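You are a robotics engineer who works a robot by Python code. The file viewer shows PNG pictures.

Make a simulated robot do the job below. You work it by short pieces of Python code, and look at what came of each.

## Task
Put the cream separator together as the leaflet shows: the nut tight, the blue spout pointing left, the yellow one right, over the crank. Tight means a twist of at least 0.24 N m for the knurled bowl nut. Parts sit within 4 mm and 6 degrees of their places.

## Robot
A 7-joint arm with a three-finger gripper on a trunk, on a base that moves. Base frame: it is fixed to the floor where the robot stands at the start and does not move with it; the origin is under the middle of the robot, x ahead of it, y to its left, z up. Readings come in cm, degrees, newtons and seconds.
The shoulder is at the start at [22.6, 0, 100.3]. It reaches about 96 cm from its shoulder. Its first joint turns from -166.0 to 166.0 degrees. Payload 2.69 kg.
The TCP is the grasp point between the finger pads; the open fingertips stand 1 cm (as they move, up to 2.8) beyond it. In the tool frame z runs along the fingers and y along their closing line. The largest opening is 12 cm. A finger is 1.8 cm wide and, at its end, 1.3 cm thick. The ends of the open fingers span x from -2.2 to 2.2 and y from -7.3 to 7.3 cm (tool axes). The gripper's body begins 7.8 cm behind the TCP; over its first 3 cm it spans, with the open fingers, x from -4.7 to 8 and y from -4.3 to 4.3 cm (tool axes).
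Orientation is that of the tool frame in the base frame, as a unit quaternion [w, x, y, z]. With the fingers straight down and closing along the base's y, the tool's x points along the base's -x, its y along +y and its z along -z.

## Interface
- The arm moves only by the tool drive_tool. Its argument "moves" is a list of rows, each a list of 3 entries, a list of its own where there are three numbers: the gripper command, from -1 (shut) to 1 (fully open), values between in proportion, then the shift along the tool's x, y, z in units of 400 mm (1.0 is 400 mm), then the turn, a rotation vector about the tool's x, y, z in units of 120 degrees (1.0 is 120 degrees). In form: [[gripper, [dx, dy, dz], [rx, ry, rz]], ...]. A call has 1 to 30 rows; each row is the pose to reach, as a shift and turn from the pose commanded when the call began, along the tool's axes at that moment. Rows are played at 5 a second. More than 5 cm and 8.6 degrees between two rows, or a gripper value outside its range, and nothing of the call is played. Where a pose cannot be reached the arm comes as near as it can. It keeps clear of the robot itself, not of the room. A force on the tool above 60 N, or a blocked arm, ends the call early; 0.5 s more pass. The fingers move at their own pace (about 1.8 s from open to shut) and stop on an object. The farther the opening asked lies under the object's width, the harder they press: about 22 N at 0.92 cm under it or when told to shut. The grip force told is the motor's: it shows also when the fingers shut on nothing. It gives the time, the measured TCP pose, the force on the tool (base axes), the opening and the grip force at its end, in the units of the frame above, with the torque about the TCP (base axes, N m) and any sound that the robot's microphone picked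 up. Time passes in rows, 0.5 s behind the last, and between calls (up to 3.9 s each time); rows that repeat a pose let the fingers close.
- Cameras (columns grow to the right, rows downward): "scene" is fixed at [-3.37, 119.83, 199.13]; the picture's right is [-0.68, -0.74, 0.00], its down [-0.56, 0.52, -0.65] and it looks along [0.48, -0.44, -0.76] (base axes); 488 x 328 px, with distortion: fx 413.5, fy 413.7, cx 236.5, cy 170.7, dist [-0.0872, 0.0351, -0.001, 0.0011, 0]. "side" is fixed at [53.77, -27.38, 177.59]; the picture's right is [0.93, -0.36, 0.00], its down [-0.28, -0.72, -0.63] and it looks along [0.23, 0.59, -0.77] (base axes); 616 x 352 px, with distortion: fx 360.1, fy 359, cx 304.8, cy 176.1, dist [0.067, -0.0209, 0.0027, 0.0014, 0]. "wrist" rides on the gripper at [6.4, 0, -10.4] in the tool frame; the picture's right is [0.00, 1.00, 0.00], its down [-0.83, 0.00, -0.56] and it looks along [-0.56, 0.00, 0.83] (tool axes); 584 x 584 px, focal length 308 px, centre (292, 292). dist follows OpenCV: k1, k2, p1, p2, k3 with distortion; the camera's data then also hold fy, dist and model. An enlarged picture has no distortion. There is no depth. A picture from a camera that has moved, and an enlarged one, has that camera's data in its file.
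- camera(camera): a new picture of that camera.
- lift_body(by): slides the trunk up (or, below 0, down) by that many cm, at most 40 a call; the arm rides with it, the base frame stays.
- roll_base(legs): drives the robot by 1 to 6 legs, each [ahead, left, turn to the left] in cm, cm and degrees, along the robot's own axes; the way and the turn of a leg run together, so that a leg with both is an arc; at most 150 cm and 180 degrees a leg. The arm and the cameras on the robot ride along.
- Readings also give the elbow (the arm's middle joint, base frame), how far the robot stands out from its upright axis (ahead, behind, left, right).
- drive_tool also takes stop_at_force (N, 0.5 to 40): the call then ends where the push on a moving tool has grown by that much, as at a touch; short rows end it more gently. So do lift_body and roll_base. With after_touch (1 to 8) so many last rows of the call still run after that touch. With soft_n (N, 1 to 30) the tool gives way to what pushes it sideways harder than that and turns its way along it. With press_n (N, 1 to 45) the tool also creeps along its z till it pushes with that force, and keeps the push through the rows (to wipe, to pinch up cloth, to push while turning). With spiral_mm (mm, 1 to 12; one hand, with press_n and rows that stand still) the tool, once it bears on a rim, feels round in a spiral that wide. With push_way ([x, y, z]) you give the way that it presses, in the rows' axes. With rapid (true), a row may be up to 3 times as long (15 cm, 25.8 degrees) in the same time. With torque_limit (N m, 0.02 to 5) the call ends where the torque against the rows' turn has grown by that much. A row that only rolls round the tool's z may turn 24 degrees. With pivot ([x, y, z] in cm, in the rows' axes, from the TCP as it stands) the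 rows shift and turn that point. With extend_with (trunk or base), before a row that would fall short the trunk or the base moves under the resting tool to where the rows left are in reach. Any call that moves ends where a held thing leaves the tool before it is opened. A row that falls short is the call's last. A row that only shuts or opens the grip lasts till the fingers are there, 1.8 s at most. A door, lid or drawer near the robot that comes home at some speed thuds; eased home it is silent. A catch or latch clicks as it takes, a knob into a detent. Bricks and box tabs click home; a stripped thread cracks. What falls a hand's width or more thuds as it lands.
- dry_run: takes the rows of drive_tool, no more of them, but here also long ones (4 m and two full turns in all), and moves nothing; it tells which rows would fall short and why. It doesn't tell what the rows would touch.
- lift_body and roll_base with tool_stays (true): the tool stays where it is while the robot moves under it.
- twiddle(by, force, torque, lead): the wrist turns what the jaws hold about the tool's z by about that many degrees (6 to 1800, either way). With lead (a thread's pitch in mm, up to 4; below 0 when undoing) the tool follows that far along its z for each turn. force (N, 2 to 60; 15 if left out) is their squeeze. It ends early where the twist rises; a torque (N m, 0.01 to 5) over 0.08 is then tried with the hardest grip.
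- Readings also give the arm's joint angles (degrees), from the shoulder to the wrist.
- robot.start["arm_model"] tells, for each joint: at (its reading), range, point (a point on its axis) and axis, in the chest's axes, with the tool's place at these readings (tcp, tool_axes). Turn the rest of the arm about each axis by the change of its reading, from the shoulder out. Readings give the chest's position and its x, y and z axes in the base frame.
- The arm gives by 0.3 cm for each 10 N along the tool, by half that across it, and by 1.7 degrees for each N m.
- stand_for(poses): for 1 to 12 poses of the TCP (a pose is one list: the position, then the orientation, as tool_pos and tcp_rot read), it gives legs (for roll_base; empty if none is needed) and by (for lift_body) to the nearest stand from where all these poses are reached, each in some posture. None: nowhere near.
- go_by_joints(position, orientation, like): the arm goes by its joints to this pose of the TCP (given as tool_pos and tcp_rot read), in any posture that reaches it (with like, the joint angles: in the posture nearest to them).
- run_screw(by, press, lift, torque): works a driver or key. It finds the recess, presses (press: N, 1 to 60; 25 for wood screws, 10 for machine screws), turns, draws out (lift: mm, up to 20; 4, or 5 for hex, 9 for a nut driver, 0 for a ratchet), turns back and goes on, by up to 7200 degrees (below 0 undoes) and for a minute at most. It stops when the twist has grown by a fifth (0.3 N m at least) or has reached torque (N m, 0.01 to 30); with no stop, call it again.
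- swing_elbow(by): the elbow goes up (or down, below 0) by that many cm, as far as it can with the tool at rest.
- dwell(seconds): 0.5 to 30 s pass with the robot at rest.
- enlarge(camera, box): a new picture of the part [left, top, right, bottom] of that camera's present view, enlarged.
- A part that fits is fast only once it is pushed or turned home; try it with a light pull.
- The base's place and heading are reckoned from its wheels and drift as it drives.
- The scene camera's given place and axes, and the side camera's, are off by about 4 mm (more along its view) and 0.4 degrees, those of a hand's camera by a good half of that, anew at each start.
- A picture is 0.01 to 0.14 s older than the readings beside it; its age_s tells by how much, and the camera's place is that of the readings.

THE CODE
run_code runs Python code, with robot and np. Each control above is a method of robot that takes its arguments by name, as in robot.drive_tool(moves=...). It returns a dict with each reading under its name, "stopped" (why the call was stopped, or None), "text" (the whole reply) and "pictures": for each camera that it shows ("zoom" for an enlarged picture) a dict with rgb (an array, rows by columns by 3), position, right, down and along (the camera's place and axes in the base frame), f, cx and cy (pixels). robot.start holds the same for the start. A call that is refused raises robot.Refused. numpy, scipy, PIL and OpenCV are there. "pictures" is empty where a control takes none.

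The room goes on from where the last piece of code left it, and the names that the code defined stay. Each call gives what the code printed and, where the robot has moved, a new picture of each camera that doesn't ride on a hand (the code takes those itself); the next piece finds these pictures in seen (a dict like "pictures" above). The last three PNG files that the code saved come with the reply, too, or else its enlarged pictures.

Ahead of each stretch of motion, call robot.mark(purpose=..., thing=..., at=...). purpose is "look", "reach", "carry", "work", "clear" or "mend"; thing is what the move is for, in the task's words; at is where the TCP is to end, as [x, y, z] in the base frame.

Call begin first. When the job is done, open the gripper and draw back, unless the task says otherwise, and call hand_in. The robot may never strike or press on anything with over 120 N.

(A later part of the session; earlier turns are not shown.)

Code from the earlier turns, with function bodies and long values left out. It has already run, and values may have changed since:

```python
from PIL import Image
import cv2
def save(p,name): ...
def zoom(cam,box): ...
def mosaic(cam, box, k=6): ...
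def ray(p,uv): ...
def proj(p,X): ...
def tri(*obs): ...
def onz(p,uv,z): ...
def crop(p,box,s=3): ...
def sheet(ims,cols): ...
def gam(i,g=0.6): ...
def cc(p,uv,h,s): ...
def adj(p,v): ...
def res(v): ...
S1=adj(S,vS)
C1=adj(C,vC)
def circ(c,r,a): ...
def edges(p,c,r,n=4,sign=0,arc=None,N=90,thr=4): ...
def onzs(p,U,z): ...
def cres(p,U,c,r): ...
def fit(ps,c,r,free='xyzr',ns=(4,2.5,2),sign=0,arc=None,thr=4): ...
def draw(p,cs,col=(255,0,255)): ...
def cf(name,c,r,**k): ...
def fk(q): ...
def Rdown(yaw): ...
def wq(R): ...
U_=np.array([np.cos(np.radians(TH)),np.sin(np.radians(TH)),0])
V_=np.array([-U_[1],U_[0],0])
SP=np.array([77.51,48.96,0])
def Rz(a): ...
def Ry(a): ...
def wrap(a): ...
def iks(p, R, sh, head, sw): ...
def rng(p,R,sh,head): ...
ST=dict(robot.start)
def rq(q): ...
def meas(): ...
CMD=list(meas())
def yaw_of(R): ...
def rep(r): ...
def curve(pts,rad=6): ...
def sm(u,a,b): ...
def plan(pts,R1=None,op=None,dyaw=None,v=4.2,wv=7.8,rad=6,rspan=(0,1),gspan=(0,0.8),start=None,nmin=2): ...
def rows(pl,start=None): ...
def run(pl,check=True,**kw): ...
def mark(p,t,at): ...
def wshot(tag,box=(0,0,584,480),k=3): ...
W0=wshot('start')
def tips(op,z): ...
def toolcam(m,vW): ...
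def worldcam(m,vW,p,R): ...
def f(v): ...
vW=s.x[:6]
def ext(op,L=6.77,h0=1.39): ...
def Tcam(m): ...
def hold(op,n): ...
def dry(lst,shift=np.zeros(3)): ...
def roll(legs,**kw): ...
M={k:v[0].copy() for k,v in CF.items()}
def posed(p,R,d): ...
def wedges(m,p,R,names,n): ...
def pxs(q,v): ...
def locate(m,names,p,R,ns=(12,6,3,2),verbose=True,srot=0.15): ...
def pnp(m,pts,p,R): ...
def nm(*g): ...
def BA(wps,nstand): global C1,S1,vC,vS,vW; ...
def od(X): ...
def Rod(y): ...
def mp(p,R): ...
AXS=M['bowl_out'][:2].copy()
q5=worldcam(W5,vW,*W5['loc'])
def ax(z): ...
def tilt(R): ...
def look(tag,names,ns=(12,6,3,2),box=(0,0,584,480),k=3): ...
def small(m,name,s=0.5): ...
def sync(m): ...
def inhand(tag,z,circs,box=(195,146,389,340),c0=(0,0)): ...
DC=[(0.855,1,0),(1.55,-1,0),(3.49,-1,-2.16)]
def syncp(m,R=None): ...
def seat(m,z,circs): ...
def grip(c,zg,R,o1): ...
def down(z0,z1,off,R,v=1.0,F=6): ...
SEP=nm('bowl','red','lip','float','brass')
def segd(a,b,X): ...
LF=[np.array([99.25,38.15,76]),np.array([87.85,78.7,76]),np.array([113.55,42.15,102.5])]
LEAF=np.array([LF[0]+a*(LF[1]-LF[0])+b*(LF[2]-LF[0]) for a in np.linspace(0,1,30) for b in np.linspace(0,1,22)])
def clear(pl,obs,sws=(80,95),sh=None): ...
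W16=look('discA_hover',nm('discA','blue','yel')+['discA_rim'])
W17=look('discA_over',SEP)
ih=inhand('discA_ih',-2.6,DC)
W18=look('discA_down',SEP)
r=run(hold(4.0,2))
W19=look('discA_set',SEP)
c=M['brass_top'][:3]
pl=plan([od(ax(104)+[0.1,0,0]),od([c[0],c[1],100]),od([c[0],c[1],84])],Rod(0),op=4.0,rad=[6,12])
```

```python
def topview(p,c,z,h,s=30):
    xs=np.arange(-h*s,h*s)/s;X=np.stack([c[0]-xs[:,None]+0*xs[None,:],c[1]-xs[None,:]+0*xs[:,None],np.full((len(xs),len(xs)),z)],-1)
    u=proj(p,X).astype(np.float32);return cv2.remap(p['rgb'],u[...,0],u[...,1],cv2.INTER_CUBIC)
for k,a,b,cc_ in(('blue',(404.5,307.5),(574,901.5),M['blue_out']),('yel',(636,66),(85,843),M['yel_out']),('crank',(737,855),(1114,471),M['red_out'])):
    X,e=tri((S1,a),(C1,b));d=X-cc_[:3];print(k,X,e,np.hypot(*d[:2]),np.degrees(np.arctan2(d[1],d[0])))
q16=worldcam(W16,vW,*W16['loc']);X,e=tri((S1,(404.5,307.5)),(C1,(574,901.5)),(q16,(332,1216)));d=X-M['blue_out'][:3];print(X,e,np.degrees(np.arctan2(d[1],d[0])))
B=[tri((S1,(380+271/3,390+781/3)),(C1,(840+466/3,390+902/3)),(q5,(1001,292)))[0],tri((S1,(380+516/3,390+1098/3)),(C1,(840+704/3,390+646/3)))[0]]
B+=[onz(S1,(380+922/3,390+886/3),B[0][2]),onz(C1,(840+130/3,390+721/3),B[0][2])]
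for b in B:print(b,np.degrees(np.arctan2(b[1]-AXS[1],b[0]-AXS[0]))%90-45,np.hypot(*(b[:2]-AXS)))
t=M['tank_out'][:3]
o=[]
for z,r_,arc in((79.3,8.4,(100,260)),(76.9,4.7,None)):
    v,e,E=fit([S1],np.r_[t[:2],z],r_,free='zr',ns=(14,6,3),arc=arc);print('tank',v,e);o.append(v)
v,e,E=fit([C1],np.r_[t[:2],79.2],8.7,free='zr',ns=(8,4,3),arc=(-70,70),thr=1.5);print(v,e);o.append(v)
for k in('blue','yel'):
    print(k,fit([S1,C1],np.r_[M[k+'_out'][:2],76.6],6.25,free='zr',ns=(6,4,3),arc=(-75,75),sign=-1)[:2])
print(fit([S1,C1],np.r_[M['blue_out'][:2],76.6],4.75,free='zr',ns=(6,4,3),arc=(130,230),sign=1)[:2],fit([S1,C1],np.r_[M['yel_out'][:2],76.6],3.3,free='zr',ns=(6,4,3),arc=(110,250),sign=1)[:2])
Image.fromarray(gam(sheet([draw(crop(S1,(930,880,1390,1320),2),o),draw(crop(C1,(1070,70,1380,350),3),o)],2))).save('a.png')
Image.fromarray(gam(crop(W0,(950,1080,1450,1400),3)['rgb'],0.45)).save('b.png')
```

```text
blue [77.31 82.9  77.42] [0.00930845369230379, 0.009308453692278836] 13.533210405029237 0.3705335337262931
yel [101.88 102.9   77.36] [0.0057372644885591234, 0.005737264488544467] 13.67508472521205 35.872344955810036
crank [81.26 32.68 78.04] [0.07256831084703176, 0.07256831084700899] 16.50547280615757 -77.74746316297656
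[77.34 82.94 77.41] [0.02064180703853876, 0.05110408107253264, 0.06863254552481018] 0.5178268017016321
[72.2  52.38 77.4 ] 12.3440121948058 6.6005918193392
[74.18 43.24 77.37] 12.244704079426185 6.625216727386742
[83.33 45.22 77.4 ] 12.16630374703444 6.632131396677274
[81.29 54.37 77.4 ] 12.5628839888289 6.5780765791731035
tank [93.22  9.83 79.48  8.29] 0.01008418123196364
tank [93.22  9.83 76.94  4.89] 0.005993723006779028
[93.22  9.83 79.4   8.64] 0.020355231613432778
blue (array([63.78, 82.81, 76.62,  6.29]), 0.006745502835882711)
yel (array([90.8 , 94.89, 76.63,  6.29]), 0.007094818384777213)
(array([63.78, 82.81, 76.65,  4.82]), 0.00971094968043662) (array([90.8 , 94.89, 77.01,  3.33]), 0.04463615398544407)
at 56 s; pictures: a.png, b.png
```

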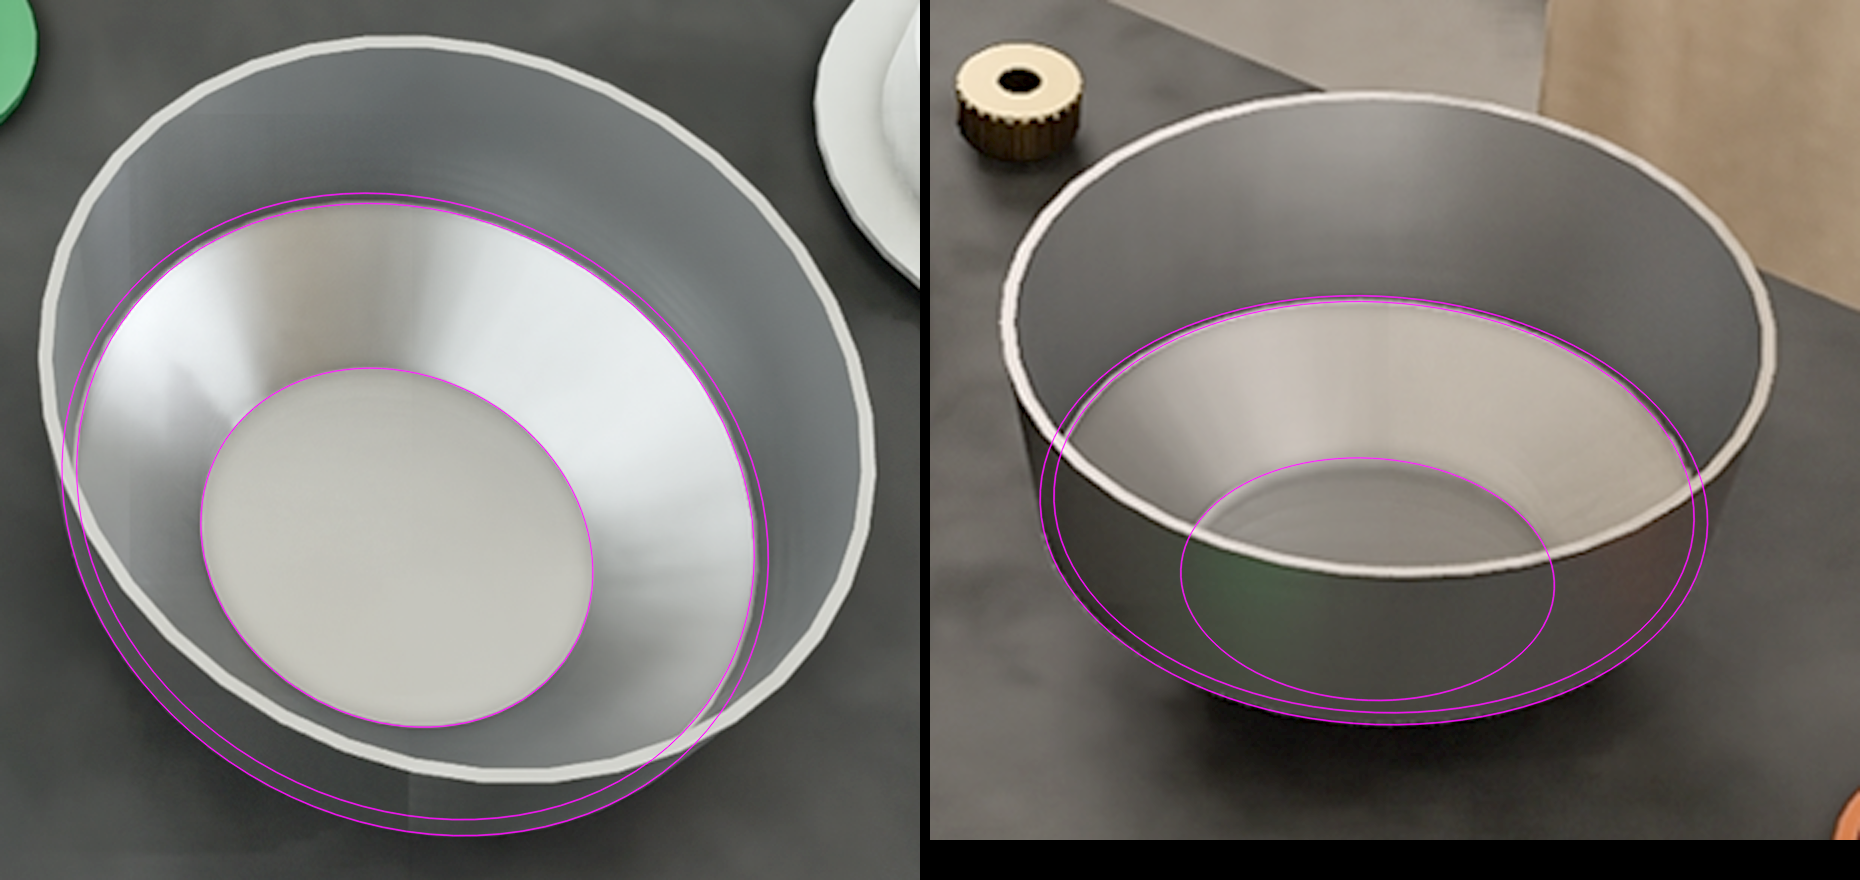

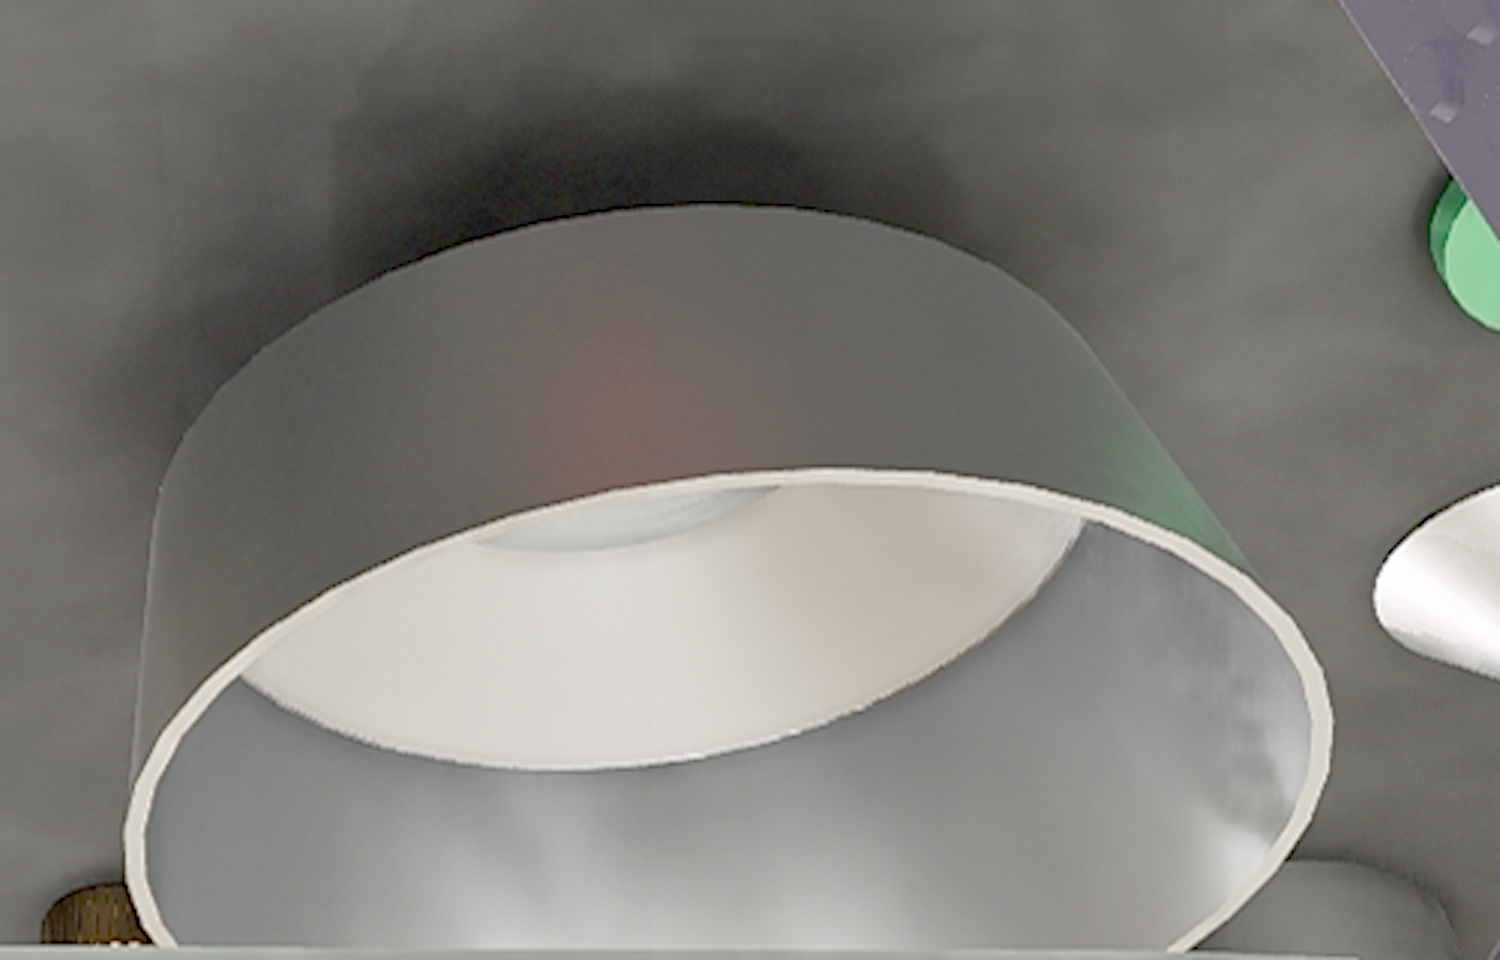

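```python
z0=ST['chest position'][2];mark('reach','brass top disc',od([c[0],c[1],81.35]))
r=robot.lift_body(by=3.1);CMD[0]=CMD[0]+[0,0,r['chest position'][2]-z0];rep(r);print(r['chest position'],r['trunk travel left (down, up)'])
pl=plan([od(ax(104)+[0.1,0,0]),od([c[0],c[1],100]),od([c[0],c[1],84.2])],Rod(0),op=3.7,rad=[5,12],gspan=(0.3,0.8));r=run(pl)
W20=look('brass_hover',nm('brass','yel','blue')+['brass_rim']);small(W20,'a.png')
save(zoom('scene',[170,100,292,182]),'b.png')
```

```text
t 56.7 pos [77.42 47.99 97.8 ] cmd [77.54 48.11 97.71] yaw -0.6 zax [-0.11  0.12] F [0.2, -0.2, 0.2] T [-0.01, -0.01, 0.0] open 3.99 0.0 q [48.4, 104.3, -67.7, 122.7, 114.5, -100.1, 79.7] el [67.45, 14.04, 113.5] STOP None
[32.36, 37.78, 103.36] [-61.1, 0.2]
t 59.5 pos [75.9  68.66 84.34] cmd [75.81 68.62 84.2 ] yaw -0.6 zax [0.   0.11] F [0.6, -0.4, 0.5] T [0.0, -0.01, 0.0] open 3.72 0.0 q [14.0, 103.3, -92.2, 113.0, 101.3, -82.8, 98.4] el [77.21, 32.83, 111.61] STOP None
    joints allow a turn about the tool's z of : [80.0, -270.0]
brass_hover cam in tool [  6.38  -0.32 -10.47] [-0.5565, 0.002, 0.8308] [0.0039, 1.0, 0.0001]
brass_hover loc [76.09 69.27 84.29] drot [ 0.08 -0.17 -0.08] med 0.22 {'brass_hole': 90, 'brass_top': 73, 'brass_rim': 37}
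  loc-cmd [0.14 0.06 0.09] yaw -0.16 tilt [0.17 0.2 ]
at 60 s; pictures: scene, side, a.png, b.png
```

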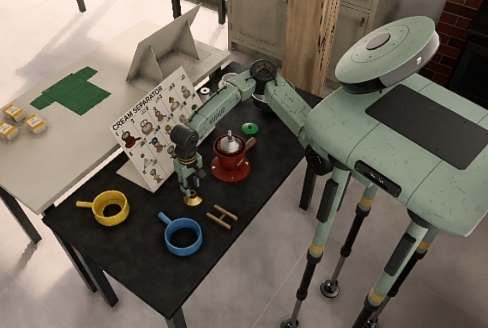

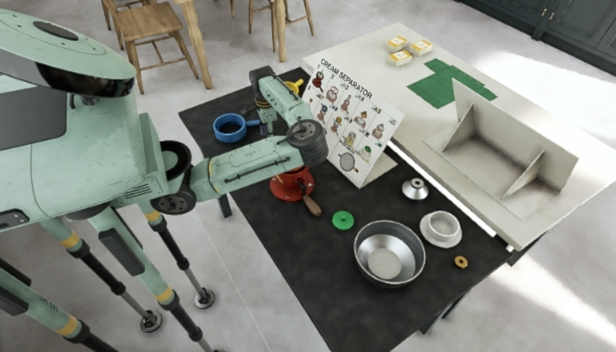

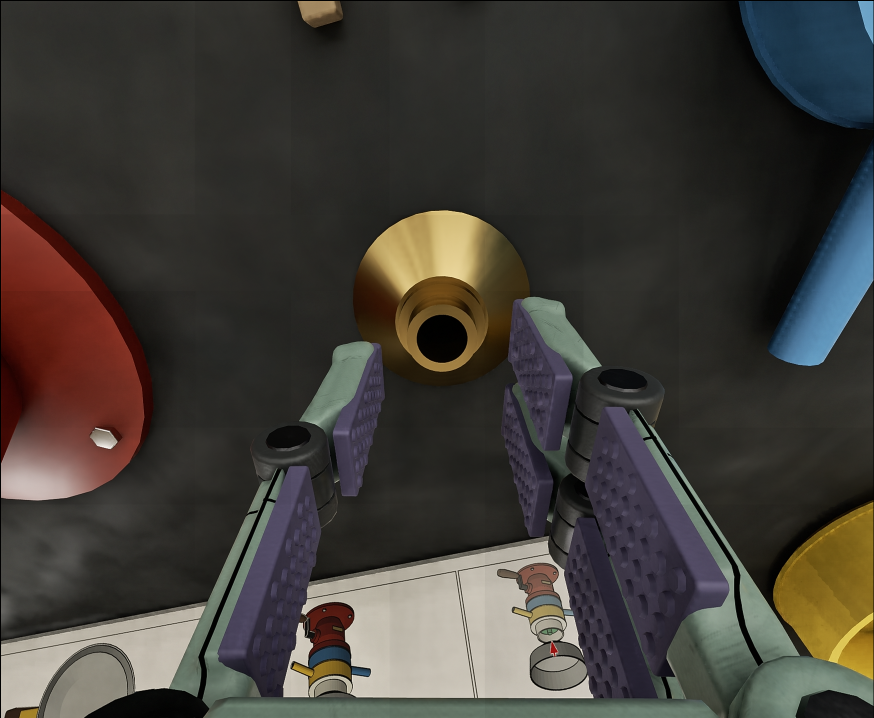

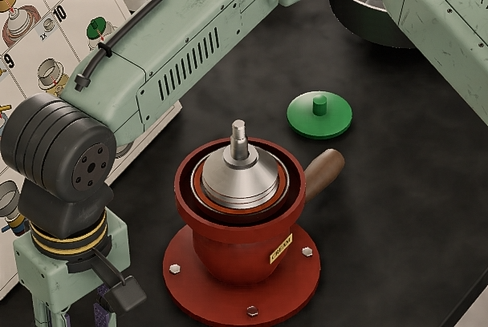

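```python
BC=[(0.85,1,0),(1.2,-1,0),(3.49,-1,-3.28)]
syncp(W20)
r=grip(c-[0.05,0,0],81.4,Rod(0),1.65)
ih=inhand('brass_grip',-2.04,BC)
assert 2.0<r['opening']<2.45 and r['finger_force']>6
mark('carry','brass top disc',od(ax(96)))
pl=plan([od([c[0],c[1],105]),od(ax(106.5)),od(ax(100.5)-[ih[2][0],0,0])],Rod(0),rad=[11,4]);r=run(pl)
W21=look('brass_over',nm('bowl','red','lip','float','cov'));small(W21,'b.png')
ih=inhand('brass_ih',-2.04,BC)
```

```text
t 61.7 pos [75.47 68.48 81.32] cmd [75.76 68.62 81.4 ] yaw -0.5 zax [0.   0.11] F [-0.1, -0.2, -0.6] T [0.02, -0.01, 0.0] open 2.3 14.5 q [13.9, 101.0, -95.0, 114.1, 98.0, -81.0, 99.5] el [77.83, 32.49, 110.02] STOP None
    mean force : [-0.1, 0.19, -0.17]
    joints allow a turn about the tool's z of : [80.0, -270.0]
brass_grip cam in tool [  6.12  -0.17 -10.45] [-0.5569, 0.0015, 0.8306] [0.0031, 1.0, 0.0002]
  inhand [ 0.03  0.04 -1.89  0.85] 0.0002 90
  inhand [ 0.1   0.04 -2.02  1.2 ] 0.0002 90
  inhand [ 0.09  0.04 -5.24  3.49] 0.0043 43
t 64.9 pos [ 77.23  48.22 100.42] cmd [ 77.36  48.21 100.5 ] yaw -0.6 zax [0. 0.] F [-0.4, 0.1, -1.3] T [-0.02, -0.01, 0.03] open 2.32 14.5 q [47.6, 105.2, -64.3, 120.7, 116.7, -103.0, 80.1] el [67.72, 14.54, 114.27] STOP None
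    joints allow a turn about the tool's z of : [100.0, -250.0]
brass_over cam in tool [  6.22  -0.21 -10.48] [-0.557, 0.0035, 0.8305] [0.0048, 1.0, -0.0009]
brass_over loc [ 77.62  48.79 100.49] drot [ 0.04 -0.07 -0.08] med 0.25 {'float_top': 90, 'cov_out': 90, 'cov_in': 90, 'bowl_out': 58, 'red_in': 58, 'red_out': 40, 'lip_in': 58}
  loc-cmd [-0.05 -0.02 -0.01] yaw -0.16 tilt [0.07 0.04]
brass_ih cam in tool [  6.22  -0.21 -10.48] [-0.557, 0.0035, 0.8305] [0.0048, 1.0, -0.0009]
  inhand [ 0.03  0.04 -1.88  0.85] 0.0016 81
  inhand [ 0.1   0.04 -2.01  1.2 ] 0.0009 59
  inhand [ 0.1   0.04 -5.26  3.49] 0.0036 59
at 65 s; pictures: scene, side, b.png, a.png
```

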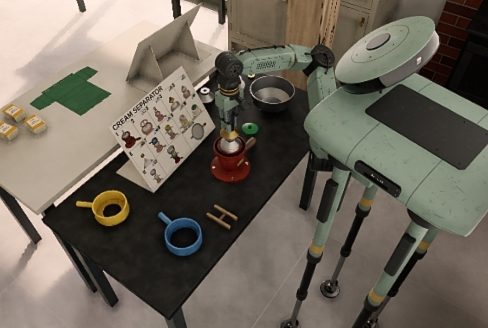

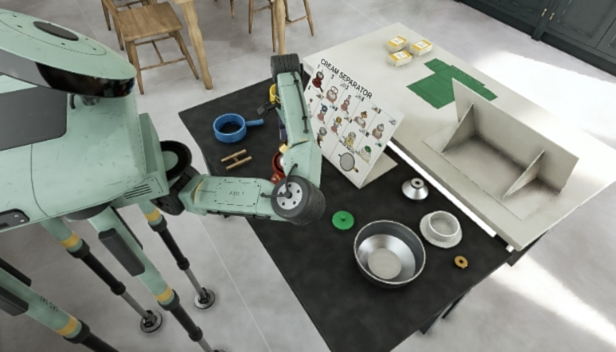

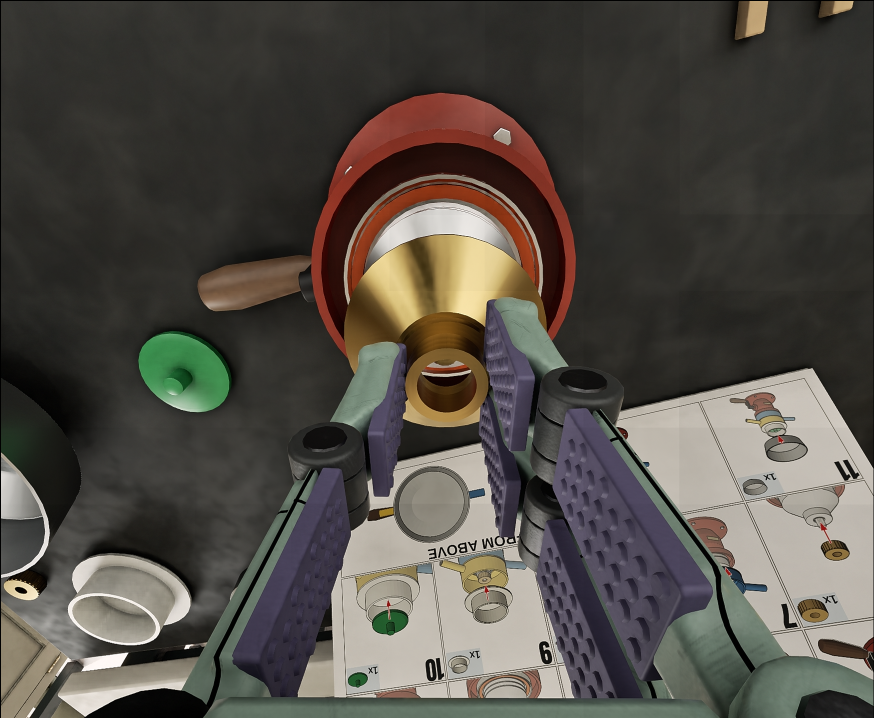

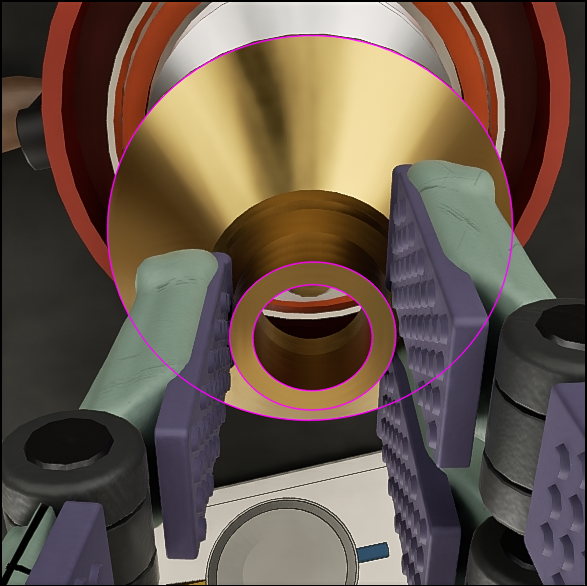

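```python
syncp(W21)
r=down(99.8,95.85,(-0.1,-0.02),Rod(0))
W22=look('brass_down',nm('bowl','red','lip','float','cov'));seat(W22,93.9,BC[1:])
assert W22['loc'][0][2]<96.25
syncp(W22)
mark('clear','brass top disc',od(ax(102)))
r=run(hold(3.8,2))
W23=look('brass_set',nm('bowl','red','lip','float','cov'));seat(W23,93.9,BC[1:]);small(W23,'a.png')
def dirv(a):return np.array([np.cos(np.radians(a)),np.sin(np.radians(a)),0])
def show(name,p,R,sh,hd,sws=(80,)):
    for sw in sws:
        s=iks(np.array(p,float),R.as_matrix(),sh,hd,sw);Wp=np.array(p)-R.as_matrix()[:,2]*23.54
        print('  %-10s d=%.1f'%(name,np.linalg.norm(Wp-sh)),None if s is None else (np.round(s[0]),np.round(s[1]),round(min(segd(sh,s[1],ax(96)[None]),segd(s[1],Wp,ax(96)[None])),1)))
for sh,hd in[((53.5,35,103.4),0)]:
    sh=np.array(sh);print(sh,(sh-SP)@U_,(sh-SP)@V_)
    show('hood',(115.85,29.7,84),Rdown(0),sh,hd);show('hoodup',(112,28,97),Rdown(0),sh,hd);show('nut',(114.3,2.2,79.2),Rdown(0),sh,hd);show('nutup',(113,2.2,90),Rdown(0),sh,hd);show('cover',(115.5,13.8,80.5),Rdown(0),sh,hd)
    show('sep96',ax(96.3),Rdown(0),sh,hd);show('sep108',ax(108),Rdown(0),sh,hd)
    for a in(-90,-130,180):
        show('blue%d'%a,M['blue_out'][:3]+5.8*dirv(a),Rdown(a+90),sh,hd);show(' put',ax(92.5)+5.8*dirv(a+102),Rdown(a+192),sh,hd)
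    for a in(-100,-122,-150,180):
        show('yel%d'%a,M['yel_out'][:3]+5.8*dirv(a),Rdown(a+90),sh,hd);show(' put',ax(97)+5.8*dirv(a-113.6),Rdown(a+90-113.6),sh,hd)
```

```text
t 67.5 pos [77.23 48.16 95.9 ] cmd [77.35 48.19 95.85] yaw -0.6 zax [0.   0.11] F [0.1, 1.1, -0.1] T [-0.01, -0.01, -0.01] open 2.32 14.2 q [48.2, 101.6, -68.9, 124.7, 111.7, -100.0, 81.1] el [68.11, 13.82, 111.93] STOP None
    joints allow a turn about the tool's z of : [100.0, -250.0]
brass_down cam in tool [  6.36  -0.13 -10.43] [-0.5577, 0.001, 0.83] [0.0037, 1.0, 0.0012]
brass_down loc [77.61 48.77 95.95] drot [-0.   -0.13 -0.11] med 0.27 {'float_top': 90, 'cov_out': 89, 'cov_in': 90, 'bowl_out': 57, 'red_in': 68, 'red_out': 51, 'lip_in': 58}
  loc-cmd [-0.06 -0.03  0.1 ] yaw -0.19 tilt [0.13 0.11]
  seat [77.69 48.82 93.97  1.2 ] 0.0022 48
  seat [77.58 48.78 90.91  3.49] 0.0157 40
t 68.4 pos [77.24 48.16 95.88] cmd [77.29 48.16 95.95] yaw -0.6 zax [0.   0.11] F [0.0, -0.5, -0.7] T [-0.01, -0.01, 0.02] open 3.79 0.1 q [48.1, 101.6, -69.0, 124.7, 111.6, -100.0, 81.1] el [68.11, 13.82, 111.93] STOP None
    mean force : [0.06, 0.05, -0.4]
    joints allow a turn about the tool's z of : [100.0, -250.0]
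brass_set cam in tool [  6.37  -0.12 -10.44] [-0.5578, 0.001, 0.8299] [0.0036, 1.0, 0.0012]
brass_set loc [77.61 48.77 95.94] drot [ 0.   -0.14 -0.11] med 0.28 {'float_top': 90, 'cov_out': 89, 'cov_in': 90, 'bowl_out': 53, 'red_in': 68, 'red_out': 48, 'lip_in': 49}
  loc-cmd [ 0.01 -0.   -0.01] yaw -0.19 tilt [0.14 0.12]
  seat [77.76 48.81 93.76  1.2 ] 0.0023 38
  seat [77.58 48.79 90.81  3.49] 0.0131 52
[ 53.5  35.  103.4] -26.417849780326392 -8.570817521340016
  hood       d=62.7 (array([ 40.,  99., -96.,  71., 100., -87.,  30.]), array([ 83.,  15., 109.]), np.float64(26.7))
  hoodup     d=61.4 (array([ 46., 109., -88.,  75., 108., -97.,  30.]), array([ 80.,  13., 115.]), np.float64(28.1))
  nut        d=69.1 (array([ 51.,  93., -99.,  46.,  99., -86.,  -6.]), array([ 79.,   9., 105.]), np.float64(28.0))
  nutup      d=68.7 (array([ 53., 102., -96.,  48., 103., -94.,  -5.]), array([ 78.,   9., 110.]), np.float64(28.5))
  cover      d=65.5 (array([ 49.,  96., -98.,  61.,  99., -85.,  11.]), array([ 80.,  10., 106.]), np.float64(27.9))
  sep96      d=32.4 (array([ 46., 109., -64., 138., 122., -92.,  97.]), array([ 79.,  13., 116.]), np.float64(23.7))
  sep108     d=39.6 (array([  46.,  116.,  -50.,  125.,  135., -103.,   93.]), array([ 77.,  14., 121.]), np.float64(28.6))
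  blue-90    d=43.3 (array([-18.,  99., -94., 118.,  96., -82., 135.]), array([ 86.,  49., 109.]), np.float64(11.9))
   put       d=35.8 (array([ 43., 107., -74., 132., 113., -90., -11.]), array([ 81.,  14., 115.]), np.float64(20.7))
  blue-130   d=43.9 (array([-23.,  99., -94., 117.,  96., -82., 179.]), array([ 85.,  52., 109.]), np.float64(11.5))
   put       d=33.9 (array([ 52., 107., -73., 135., 114., -90.,  24.]), array([ 77.,  10., 115.]), np.float64(20.9))
  blue180    d=48.0 (array([ -31.,   99.,  -95.,  108.,   97.,  -82., -132.]), array([ 82.,  56., 108.]), np.float64(11.7))
   put       d=29.6 (array([ 59., 107., -68., 143., 117., -89.,  75.]), array([ 74.,   7., 115.]), np.float64(20.9))
  yel-100    d=65.2 (array([-25.,  96., -98.,  62.,  99., -86.,  97.]), array([ 84.,  53., 107.]), np.float64(10.0))
   put       d=31.0 (array([  37.,  109.,  -60.,  140.,  125.,  -93., -127.]), array([ 82.,  17., 117.]), np.float64(24.3))
  yel-122    d=64.8 (array([-26.,  96., -98.,  64.,  99., -86., 122.]), array([ 84.,  54., 107.]), np.float64(10.1))
   put       d=32.9 (array([  35.,  109.,  -63.,  137.,  123.,  -93., -106.]), array([ 83.,  19., 117.]), np.float64(23.9))
  yel-150    d=65.5 (array([-30.,  96., -98.,  61.,  99., -86., 151.]), array([ 83.,  56., 107.]), np.float64(10.3))
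   put       d=35.1 (array([ 34., 109., -66., 133., 121., -93., -82.]), array([ 83.,  19., 117.]), np.float64(23.8))
  yel180     d=67.7 (array([-36.,  95., -99.,  53.,  99., -87., 178.]), array([ 80.,  59., 106.]), np.float64(11.2))
   put       d=37.0 (array([ 35., 110., -68., 130., 119., -93., -57.]), array([ 83.,  18., 117.]), np.float64(24.0))
at 68 s; pictures: scene, side, a.png
```

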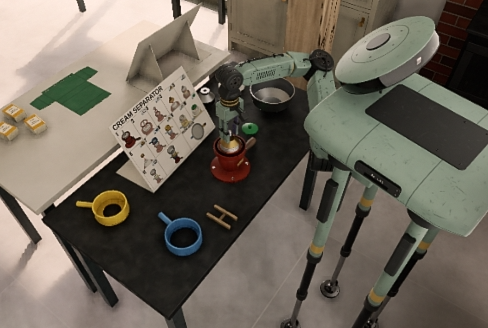

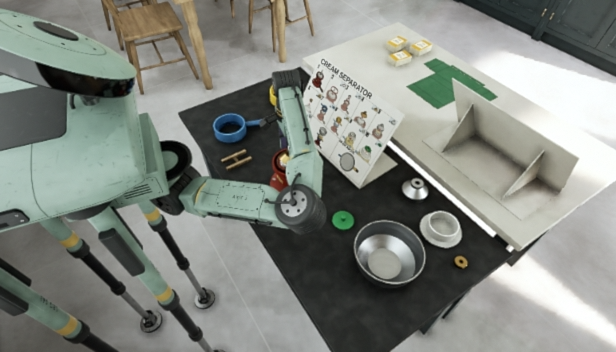

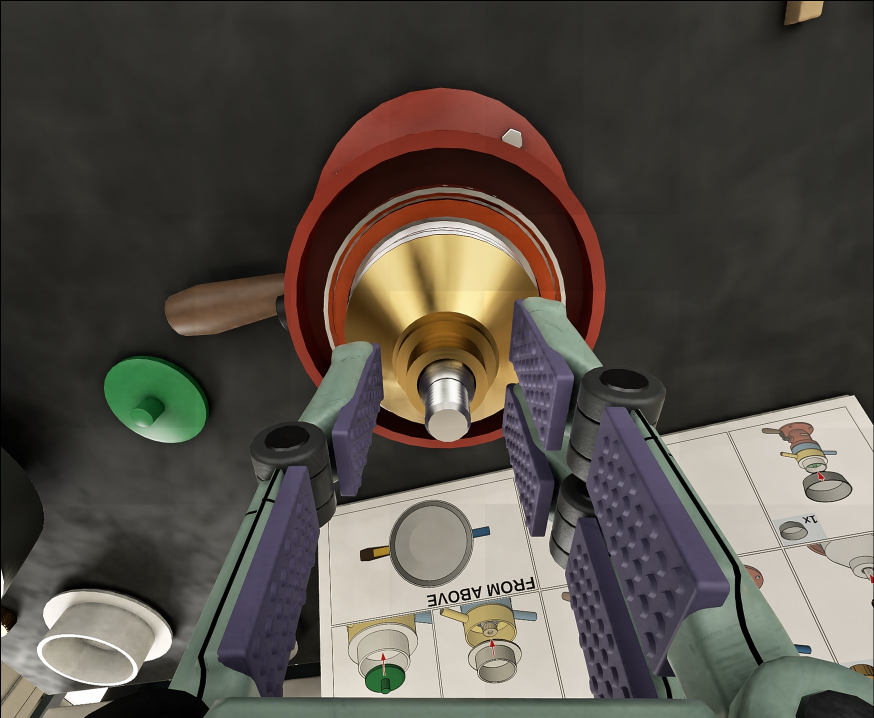

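```python
sh=np.array([11.0,-3.5,0])
hi=(od(ax(105)),0)
print(dry([(od([115.85,29.7,98]),0),(od([115.85,29.7,84]),0),(od([112,28,104]),0),hi,(od(ax(96)),0),hi,(od([113,2.2,94]),0),(od([114.3,2.2,79.2]),0)],sh))
print(dry([hi,(od([87.7,90,102]),100),(od([87.7,90,81]),148),(od([86,88,102]),148),(od([74.5,53.6,104]),34),(od([74.5,53.6,97]),34)],sh))
c=M['hood_top'][:3]
mark('reach','bowl hood',od([c[0],c[1],84]))
pl=plan([od(ax(104)+[-0.15,0,0]),od([102,31,100])],Rod(0),op=5.4,rad=[5],gspan=(0.3,0.9));clear(pl,ax(96)[None]);r=run(pl)
r=roll([[11.3,-3.6,0]])
W24=look('after_roll2',nm('hood','cov','nut','tank','float'),ns=(16,10,6,3,2));small(W24,'a.png')
```

```text
every row is in reach
every row is in reach
 sw 80 axis dist: arm-sep 24.2 arm-leaf 27.0 hand-leaf 14.3 end q [  45.  111.  -87.   70.  109. -100.   28.] [ 69.  17. 116.]
 sw 95 axis dist: arm-sep 23.4 arm-leaf 27.0 hand-leaf 14.3 end q [  43.  102.  -75.   70.   97. -108.   30.] [ 70.  16. 112.]
t 71.3 pos [101.38  30.08  99.89] cmd [101.53  30.19 100.  ] yaw -0.5 zax [-0.12 -0.11] F [0.1, -0.4, 0.6] T [-0.01, 0.01, 0.02] open 5.46 0.0 q [44.2, 105.8, -79.9, 70.6, 101.9, -104.7, 29.7] el [69.54, 16.18, 114.13] STOP None
    joints allow a turn about the tool's z of : [150.0, -200.0]
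t 72.8 pos [112.48  26.39  99.9 ] cmd [112.48  26.39  99.9 ] yaw -0.6 zax [-0.   -0.23] F [0.8, 0.1, 0.1] T [-0.01, 0.01, 0.02] open 5.46 0.0 q [44.3, 105.9, -79.9, 70.8, 101.9, -104.5, 29.8] el [80.32, 12.5, 113.98] STOP None
[30.84, 34.32, -0.2] [43.39, 34.26, 103.32] [[1.0, -0.0034, -0.0003], [0.0034, 1.0, 0.0001], [0.0003, -0.0001, 1.0]]
after_roll2 cam in tool [  6.31  -0.18 -10.51] [-0.5567, 0.0019, 0.8307] [0.0038, 1.0, 0.0002]
after_roll2 loc [113.08  27.38  99.97] drot [ 0.04 -0.02 -0.09] med 0.21 {'hood_hole': 77, 'hood_top': 85, 'nut_hole': 90, 'nut_top': 85, 'cov_out': 88, 'cov_in': 90}
  loc-cmd [0.1  0.08 0.07] yaw -0.17 tilt [ 0.02 -0.19]
at 73 s; pictures: scene, side, a.png
```

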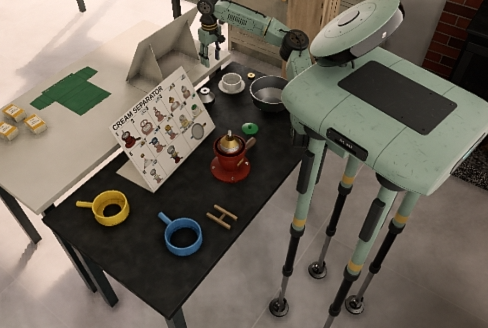

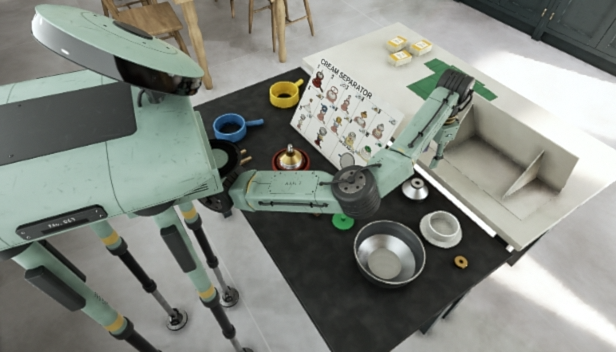

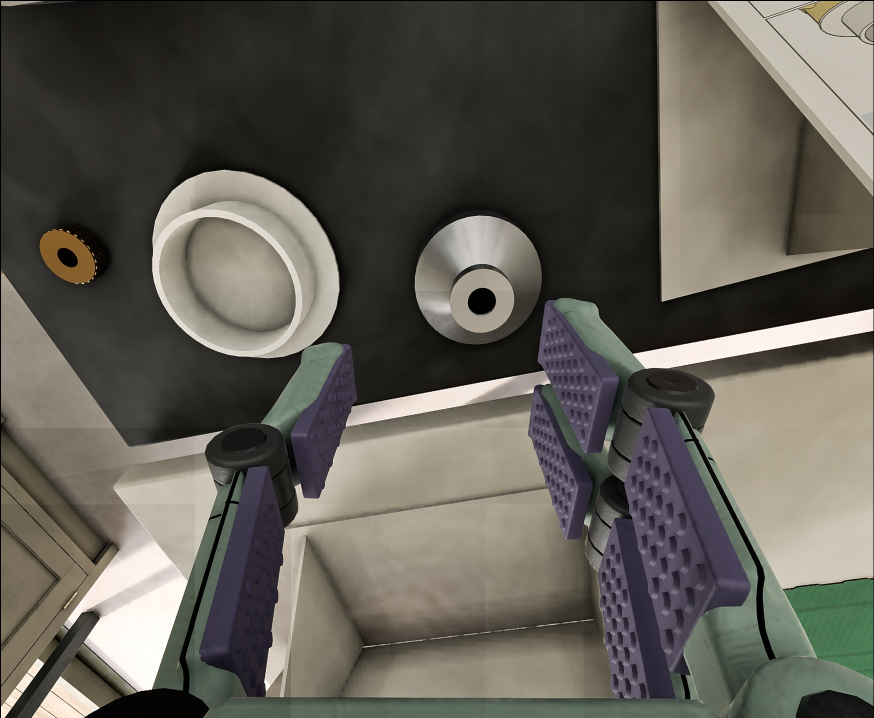

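```python
OFF=np.array([0.43,0.71,0.39]);syncp(W24,Rod(-0.05))
q=worldcam(W24,vW,*W24['loc']);print(fit([q,S1,C1],c-[0,0,1.2],1.96,free='zr',ns=(6,4,3),arc=(-70,70),sign=1)[:2])
pl=plan([od([c[0],c[1],91]),od([c[0],c[1],84.0])],Rod(0),v=3,rad=4);pe=pl[-1][1]
r=run(pl+[(5.4,pe,Rod(0)),(2.9,pe,Rod(0)),(2.9,pe,Rod(0))])
HC=[(0.86,1,0),(1.96,-1,0),(4.25,-1,-3.6)]
ih=inhand('hood_grip',-2.04,HC,box=(170,110,420,360))
```

```text
(array([115.85,  29.74,  80.78,   1.94]), 0.00768440751900934)
t 75.8 pos [115.47  28.62  84.09] cmd [115.29  28.77  84.  ] yaw -0.6 zax [-0.   -0.11] F [-0.2, 0.3, 0.7] T [0.07, 0.0, 0.0] open 3.78 17.6 q [41.1, 93.5, -88.1, 72.3, 92.6, -92.9, 31.8] el [82.78, 13.2, 105.56] STOP None
    mean force : [0.22, 0.11, -0.05]
    joints allow a turn about the tool's z of : [140.0, -200.0]
hood_grip cam in tool [  6.26  -0.04 -10.4 ] [-0.5567, 0.0025, 0.8307] [0.0049, 1.0, 0.0002]
  inhand [-0.19  0.01 -2.09  0.86] 0.0001 90
  inhand [-0.15  0.01 -2.18  1.96] 0.0007 89
  inhand [-0.17  0.02 -5.74  4.25] 0.0036 65
at 76 s; pictures: scene, side, a.png
```

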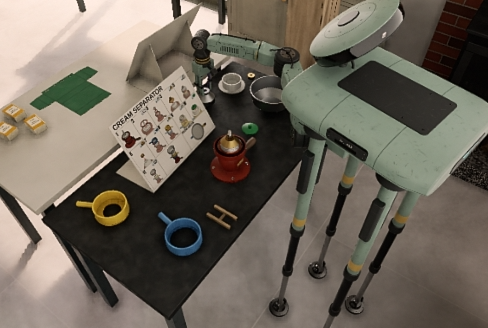

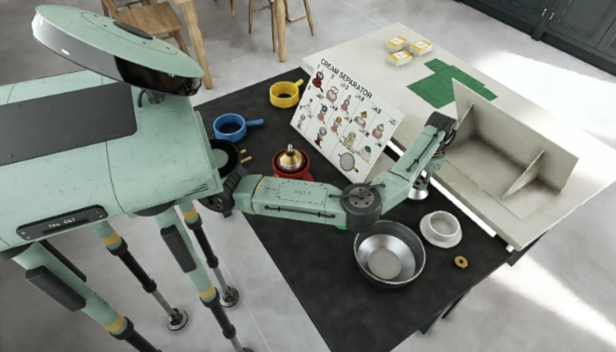

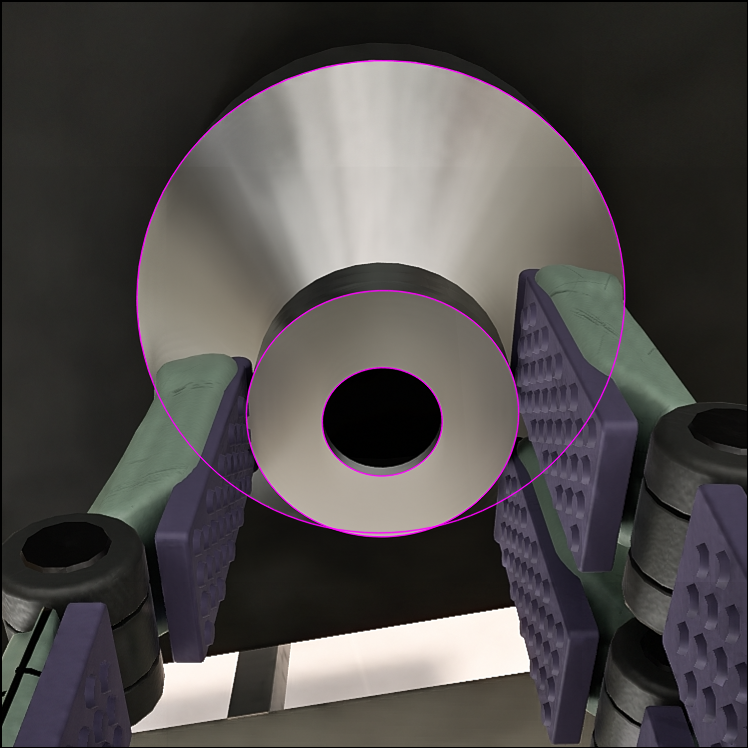

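```python
def cyl_clear(pl,off,r_,z0,z1,X):
    b=99
    for i in range(len(pl)-1):
        for t in(0,.25,.5,.75):
            p=(1-t)*(pl[i][1]+Rz(yaw_of(pl[i][2]))@off)+t*(pl[i+1][1]+Rz(yaw_of(pl[i+1][2]))@off);p=mp(p,pl[i][2])[0]
            dr=np.maximum(np.linalg.norm(X[:,:2]-p[:2],axis=1)-r_,0);dz=np.maximum(np.maximum(p[2]+z0-X[:,2],X[:,2]-p[2]-z1),0);b=min(b,np.hypot(dr,dz).min())
    return round(b,1)
mark('carry','bowl hood',od(ax(96.7)))
pl=plan([od([c[0]-0.5,c[1]-0.3,107]),od(ax(109)),od(ax(100.0)+[0.16,0,0])],Rod(0),rad=[13,3.5])
lc=cyl_clear(pl,np.zeros(3),4.3,-8.2,0,LEAF);print(lc,[np.round(mp(p,R)[0]-ax(0),1).tolist() for o,p,R in pl[-7:]]);assert lc>3
r=run(pl)
W25=look('hood_over',nm('bowl','red','lip','float','cov'));small(W25,'b.png')
ih=inhand('hood_ih',-2.16,HC,box=(170,110,420,360))
```

```text
4.4 [[10.7, -5.5, 108.4], [7.1, -3.6, 108.6], [3.4, -1.7, 108.8], [0.3, -0.1, 107.2], [0.1, 0.0, 103.3], [0.1, -0.0, 100.8], [0.2, 0.0, 100.0]]
t 80.1 pos [77.59 48.27 99.89] cmd [ 77.49  48.1  100.  ] yaw -0.6 zax [-0.   -0.23] F [0.5, -0.7, -0.6] T [0.03, 0.0, -0.01] open 3.78 17.3 q [46.1, 111.3, -59.0, 134.6, 126.8, -95.1, 96.6] el [78.59, 12.4, 118.5] STOP None
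    joints allow a turn about the tool's z of : [80.0, -280.0]
hood_over cam in tool [  6.27  -0.27 -10.37] [-0.5557, 0.0045, 0.8314] [0.0044, 1.0, -0.0024]
hood_over loc [78.   48.92 99.9 ] drot [0.08 0.02 0.05] med 0.25 {'float_top': 90, 'cov_out': 89, 'cov_in': 90, 'bowl_out': 45, 'red_in': 55, 'red_out': 31, 'lip_in': 43}
  loc-cmd [ 0.08  0.11 -0.1 ] yaw -0.14 tilt [-0.02 -0.15]
hood_ih cam in tool [  6.27  -0.27 -10.37] [-0.5557, 0.0045, 0.8314] [0.0044, 1.0, -0.0024]
  inhand [-0.2   0.01 -2.08  0.86] 0.0003 70
  inhand [-0.14  0.01 -2.18  1.96] 0.0026 63
  inhand [-0.17  0.02 -5.73  4.25] 0.0036 65
at 80 s; pictures: scene, side, b.png, a.png
```

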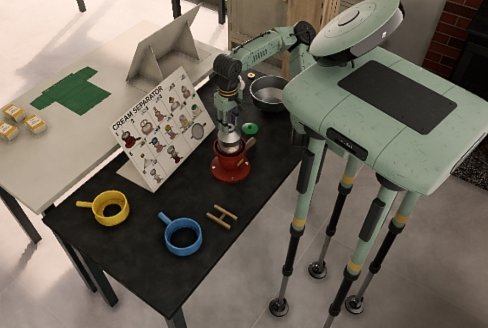

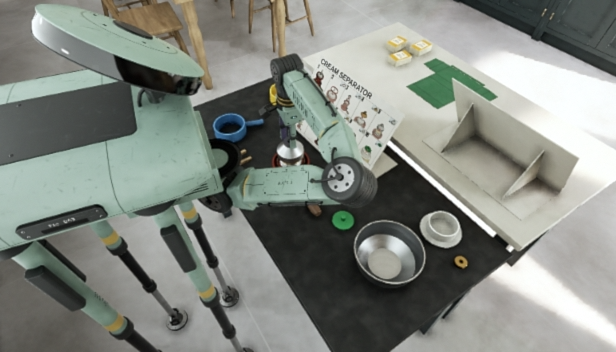

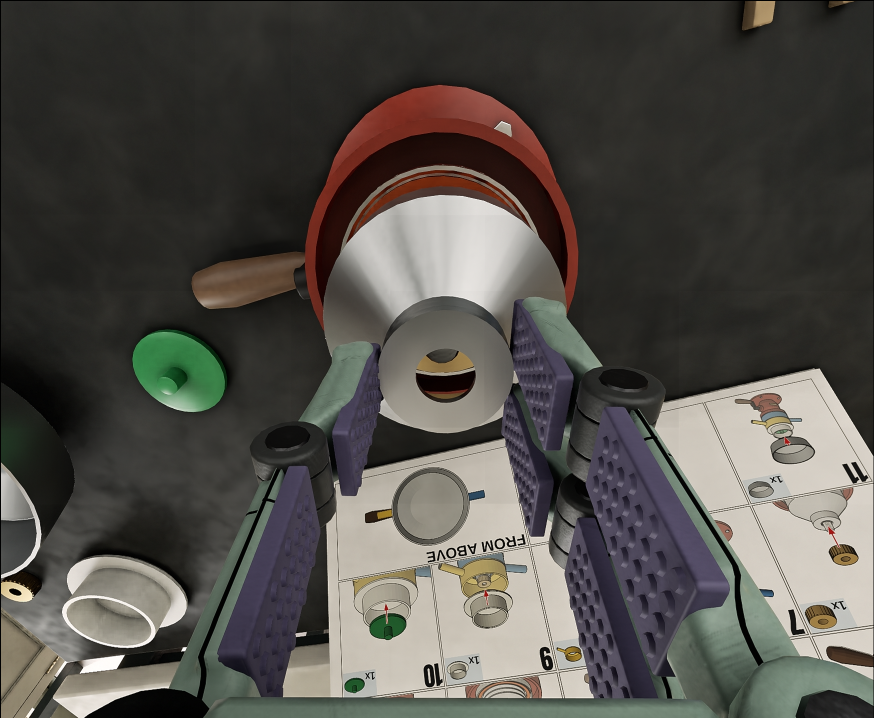

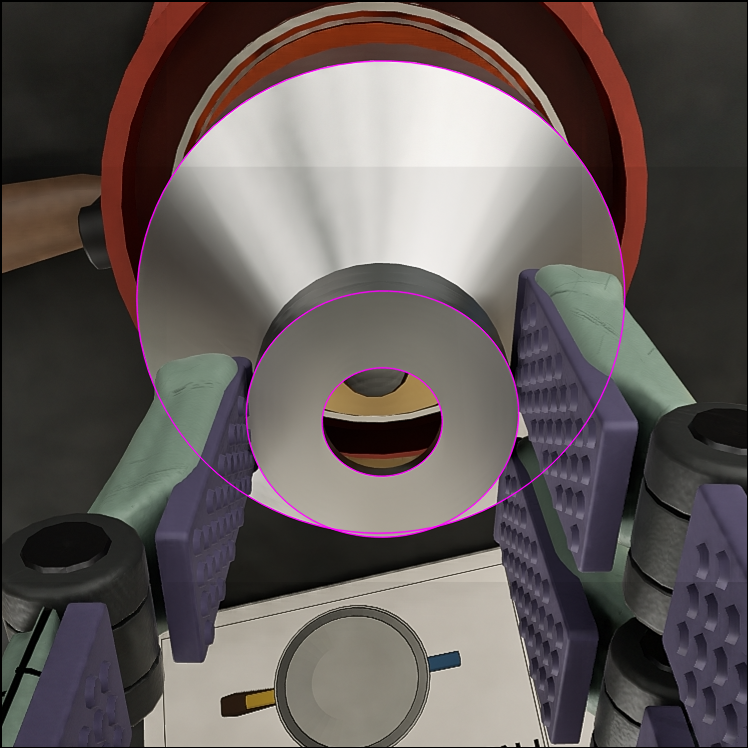

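```python
SEP=nm('bowl','red','lip','float','cov')
syncp(W25)
r=down(99.2,96.6,(0.17,0.0),Rod(0),v=0.8)
W26=look('hood_down',SEP);seat(W26,94.55,HC[1:]);small(W26,'a.png')
```

```text
t 82.1 pos [77.48 48.03 96.62] cmd [77.5 48.1 96.6] yaw -0.6 zax [-0.   -0.23] F [0.1, -0.3, -0.5] T [0.07, -0.01, 0.02] open 3.78 17.7 q [46.2, 109.4, -63.1, 138.0, 122.7, -92.4, 97.5] el [78.87, 11.81, 117.06] STOP None
    joints allow a turn about the tool's z of : [80.0, -280.0]
hood_down cam in tool [  6.37  -0.1  -10.42] [-0.5568, 0.0027, 0.8305] [0.0055, 1.0, 0.0005]
hood_down loc [77.92 48.74 96.67] drot [ 0.04 -0.    0.03] med 0.28 {'float_top': 90, 'cov_out': 89, 'cov_in': 90, 'bowl_out': 42, 'red_in': 58, 'red_out': 46, 'lip_in': 38}
  loc-cmd [-0.01 -0.07  0.07] yaw -0.15 tilt [ 0.   -0.19]
  seat [77.78 48.75 94.48  1.96] 0.003 69
  seat [77.76 48.74 90.94  4.25] 0.0049 61
at 82 s; pictures: scene, side, a.png
```

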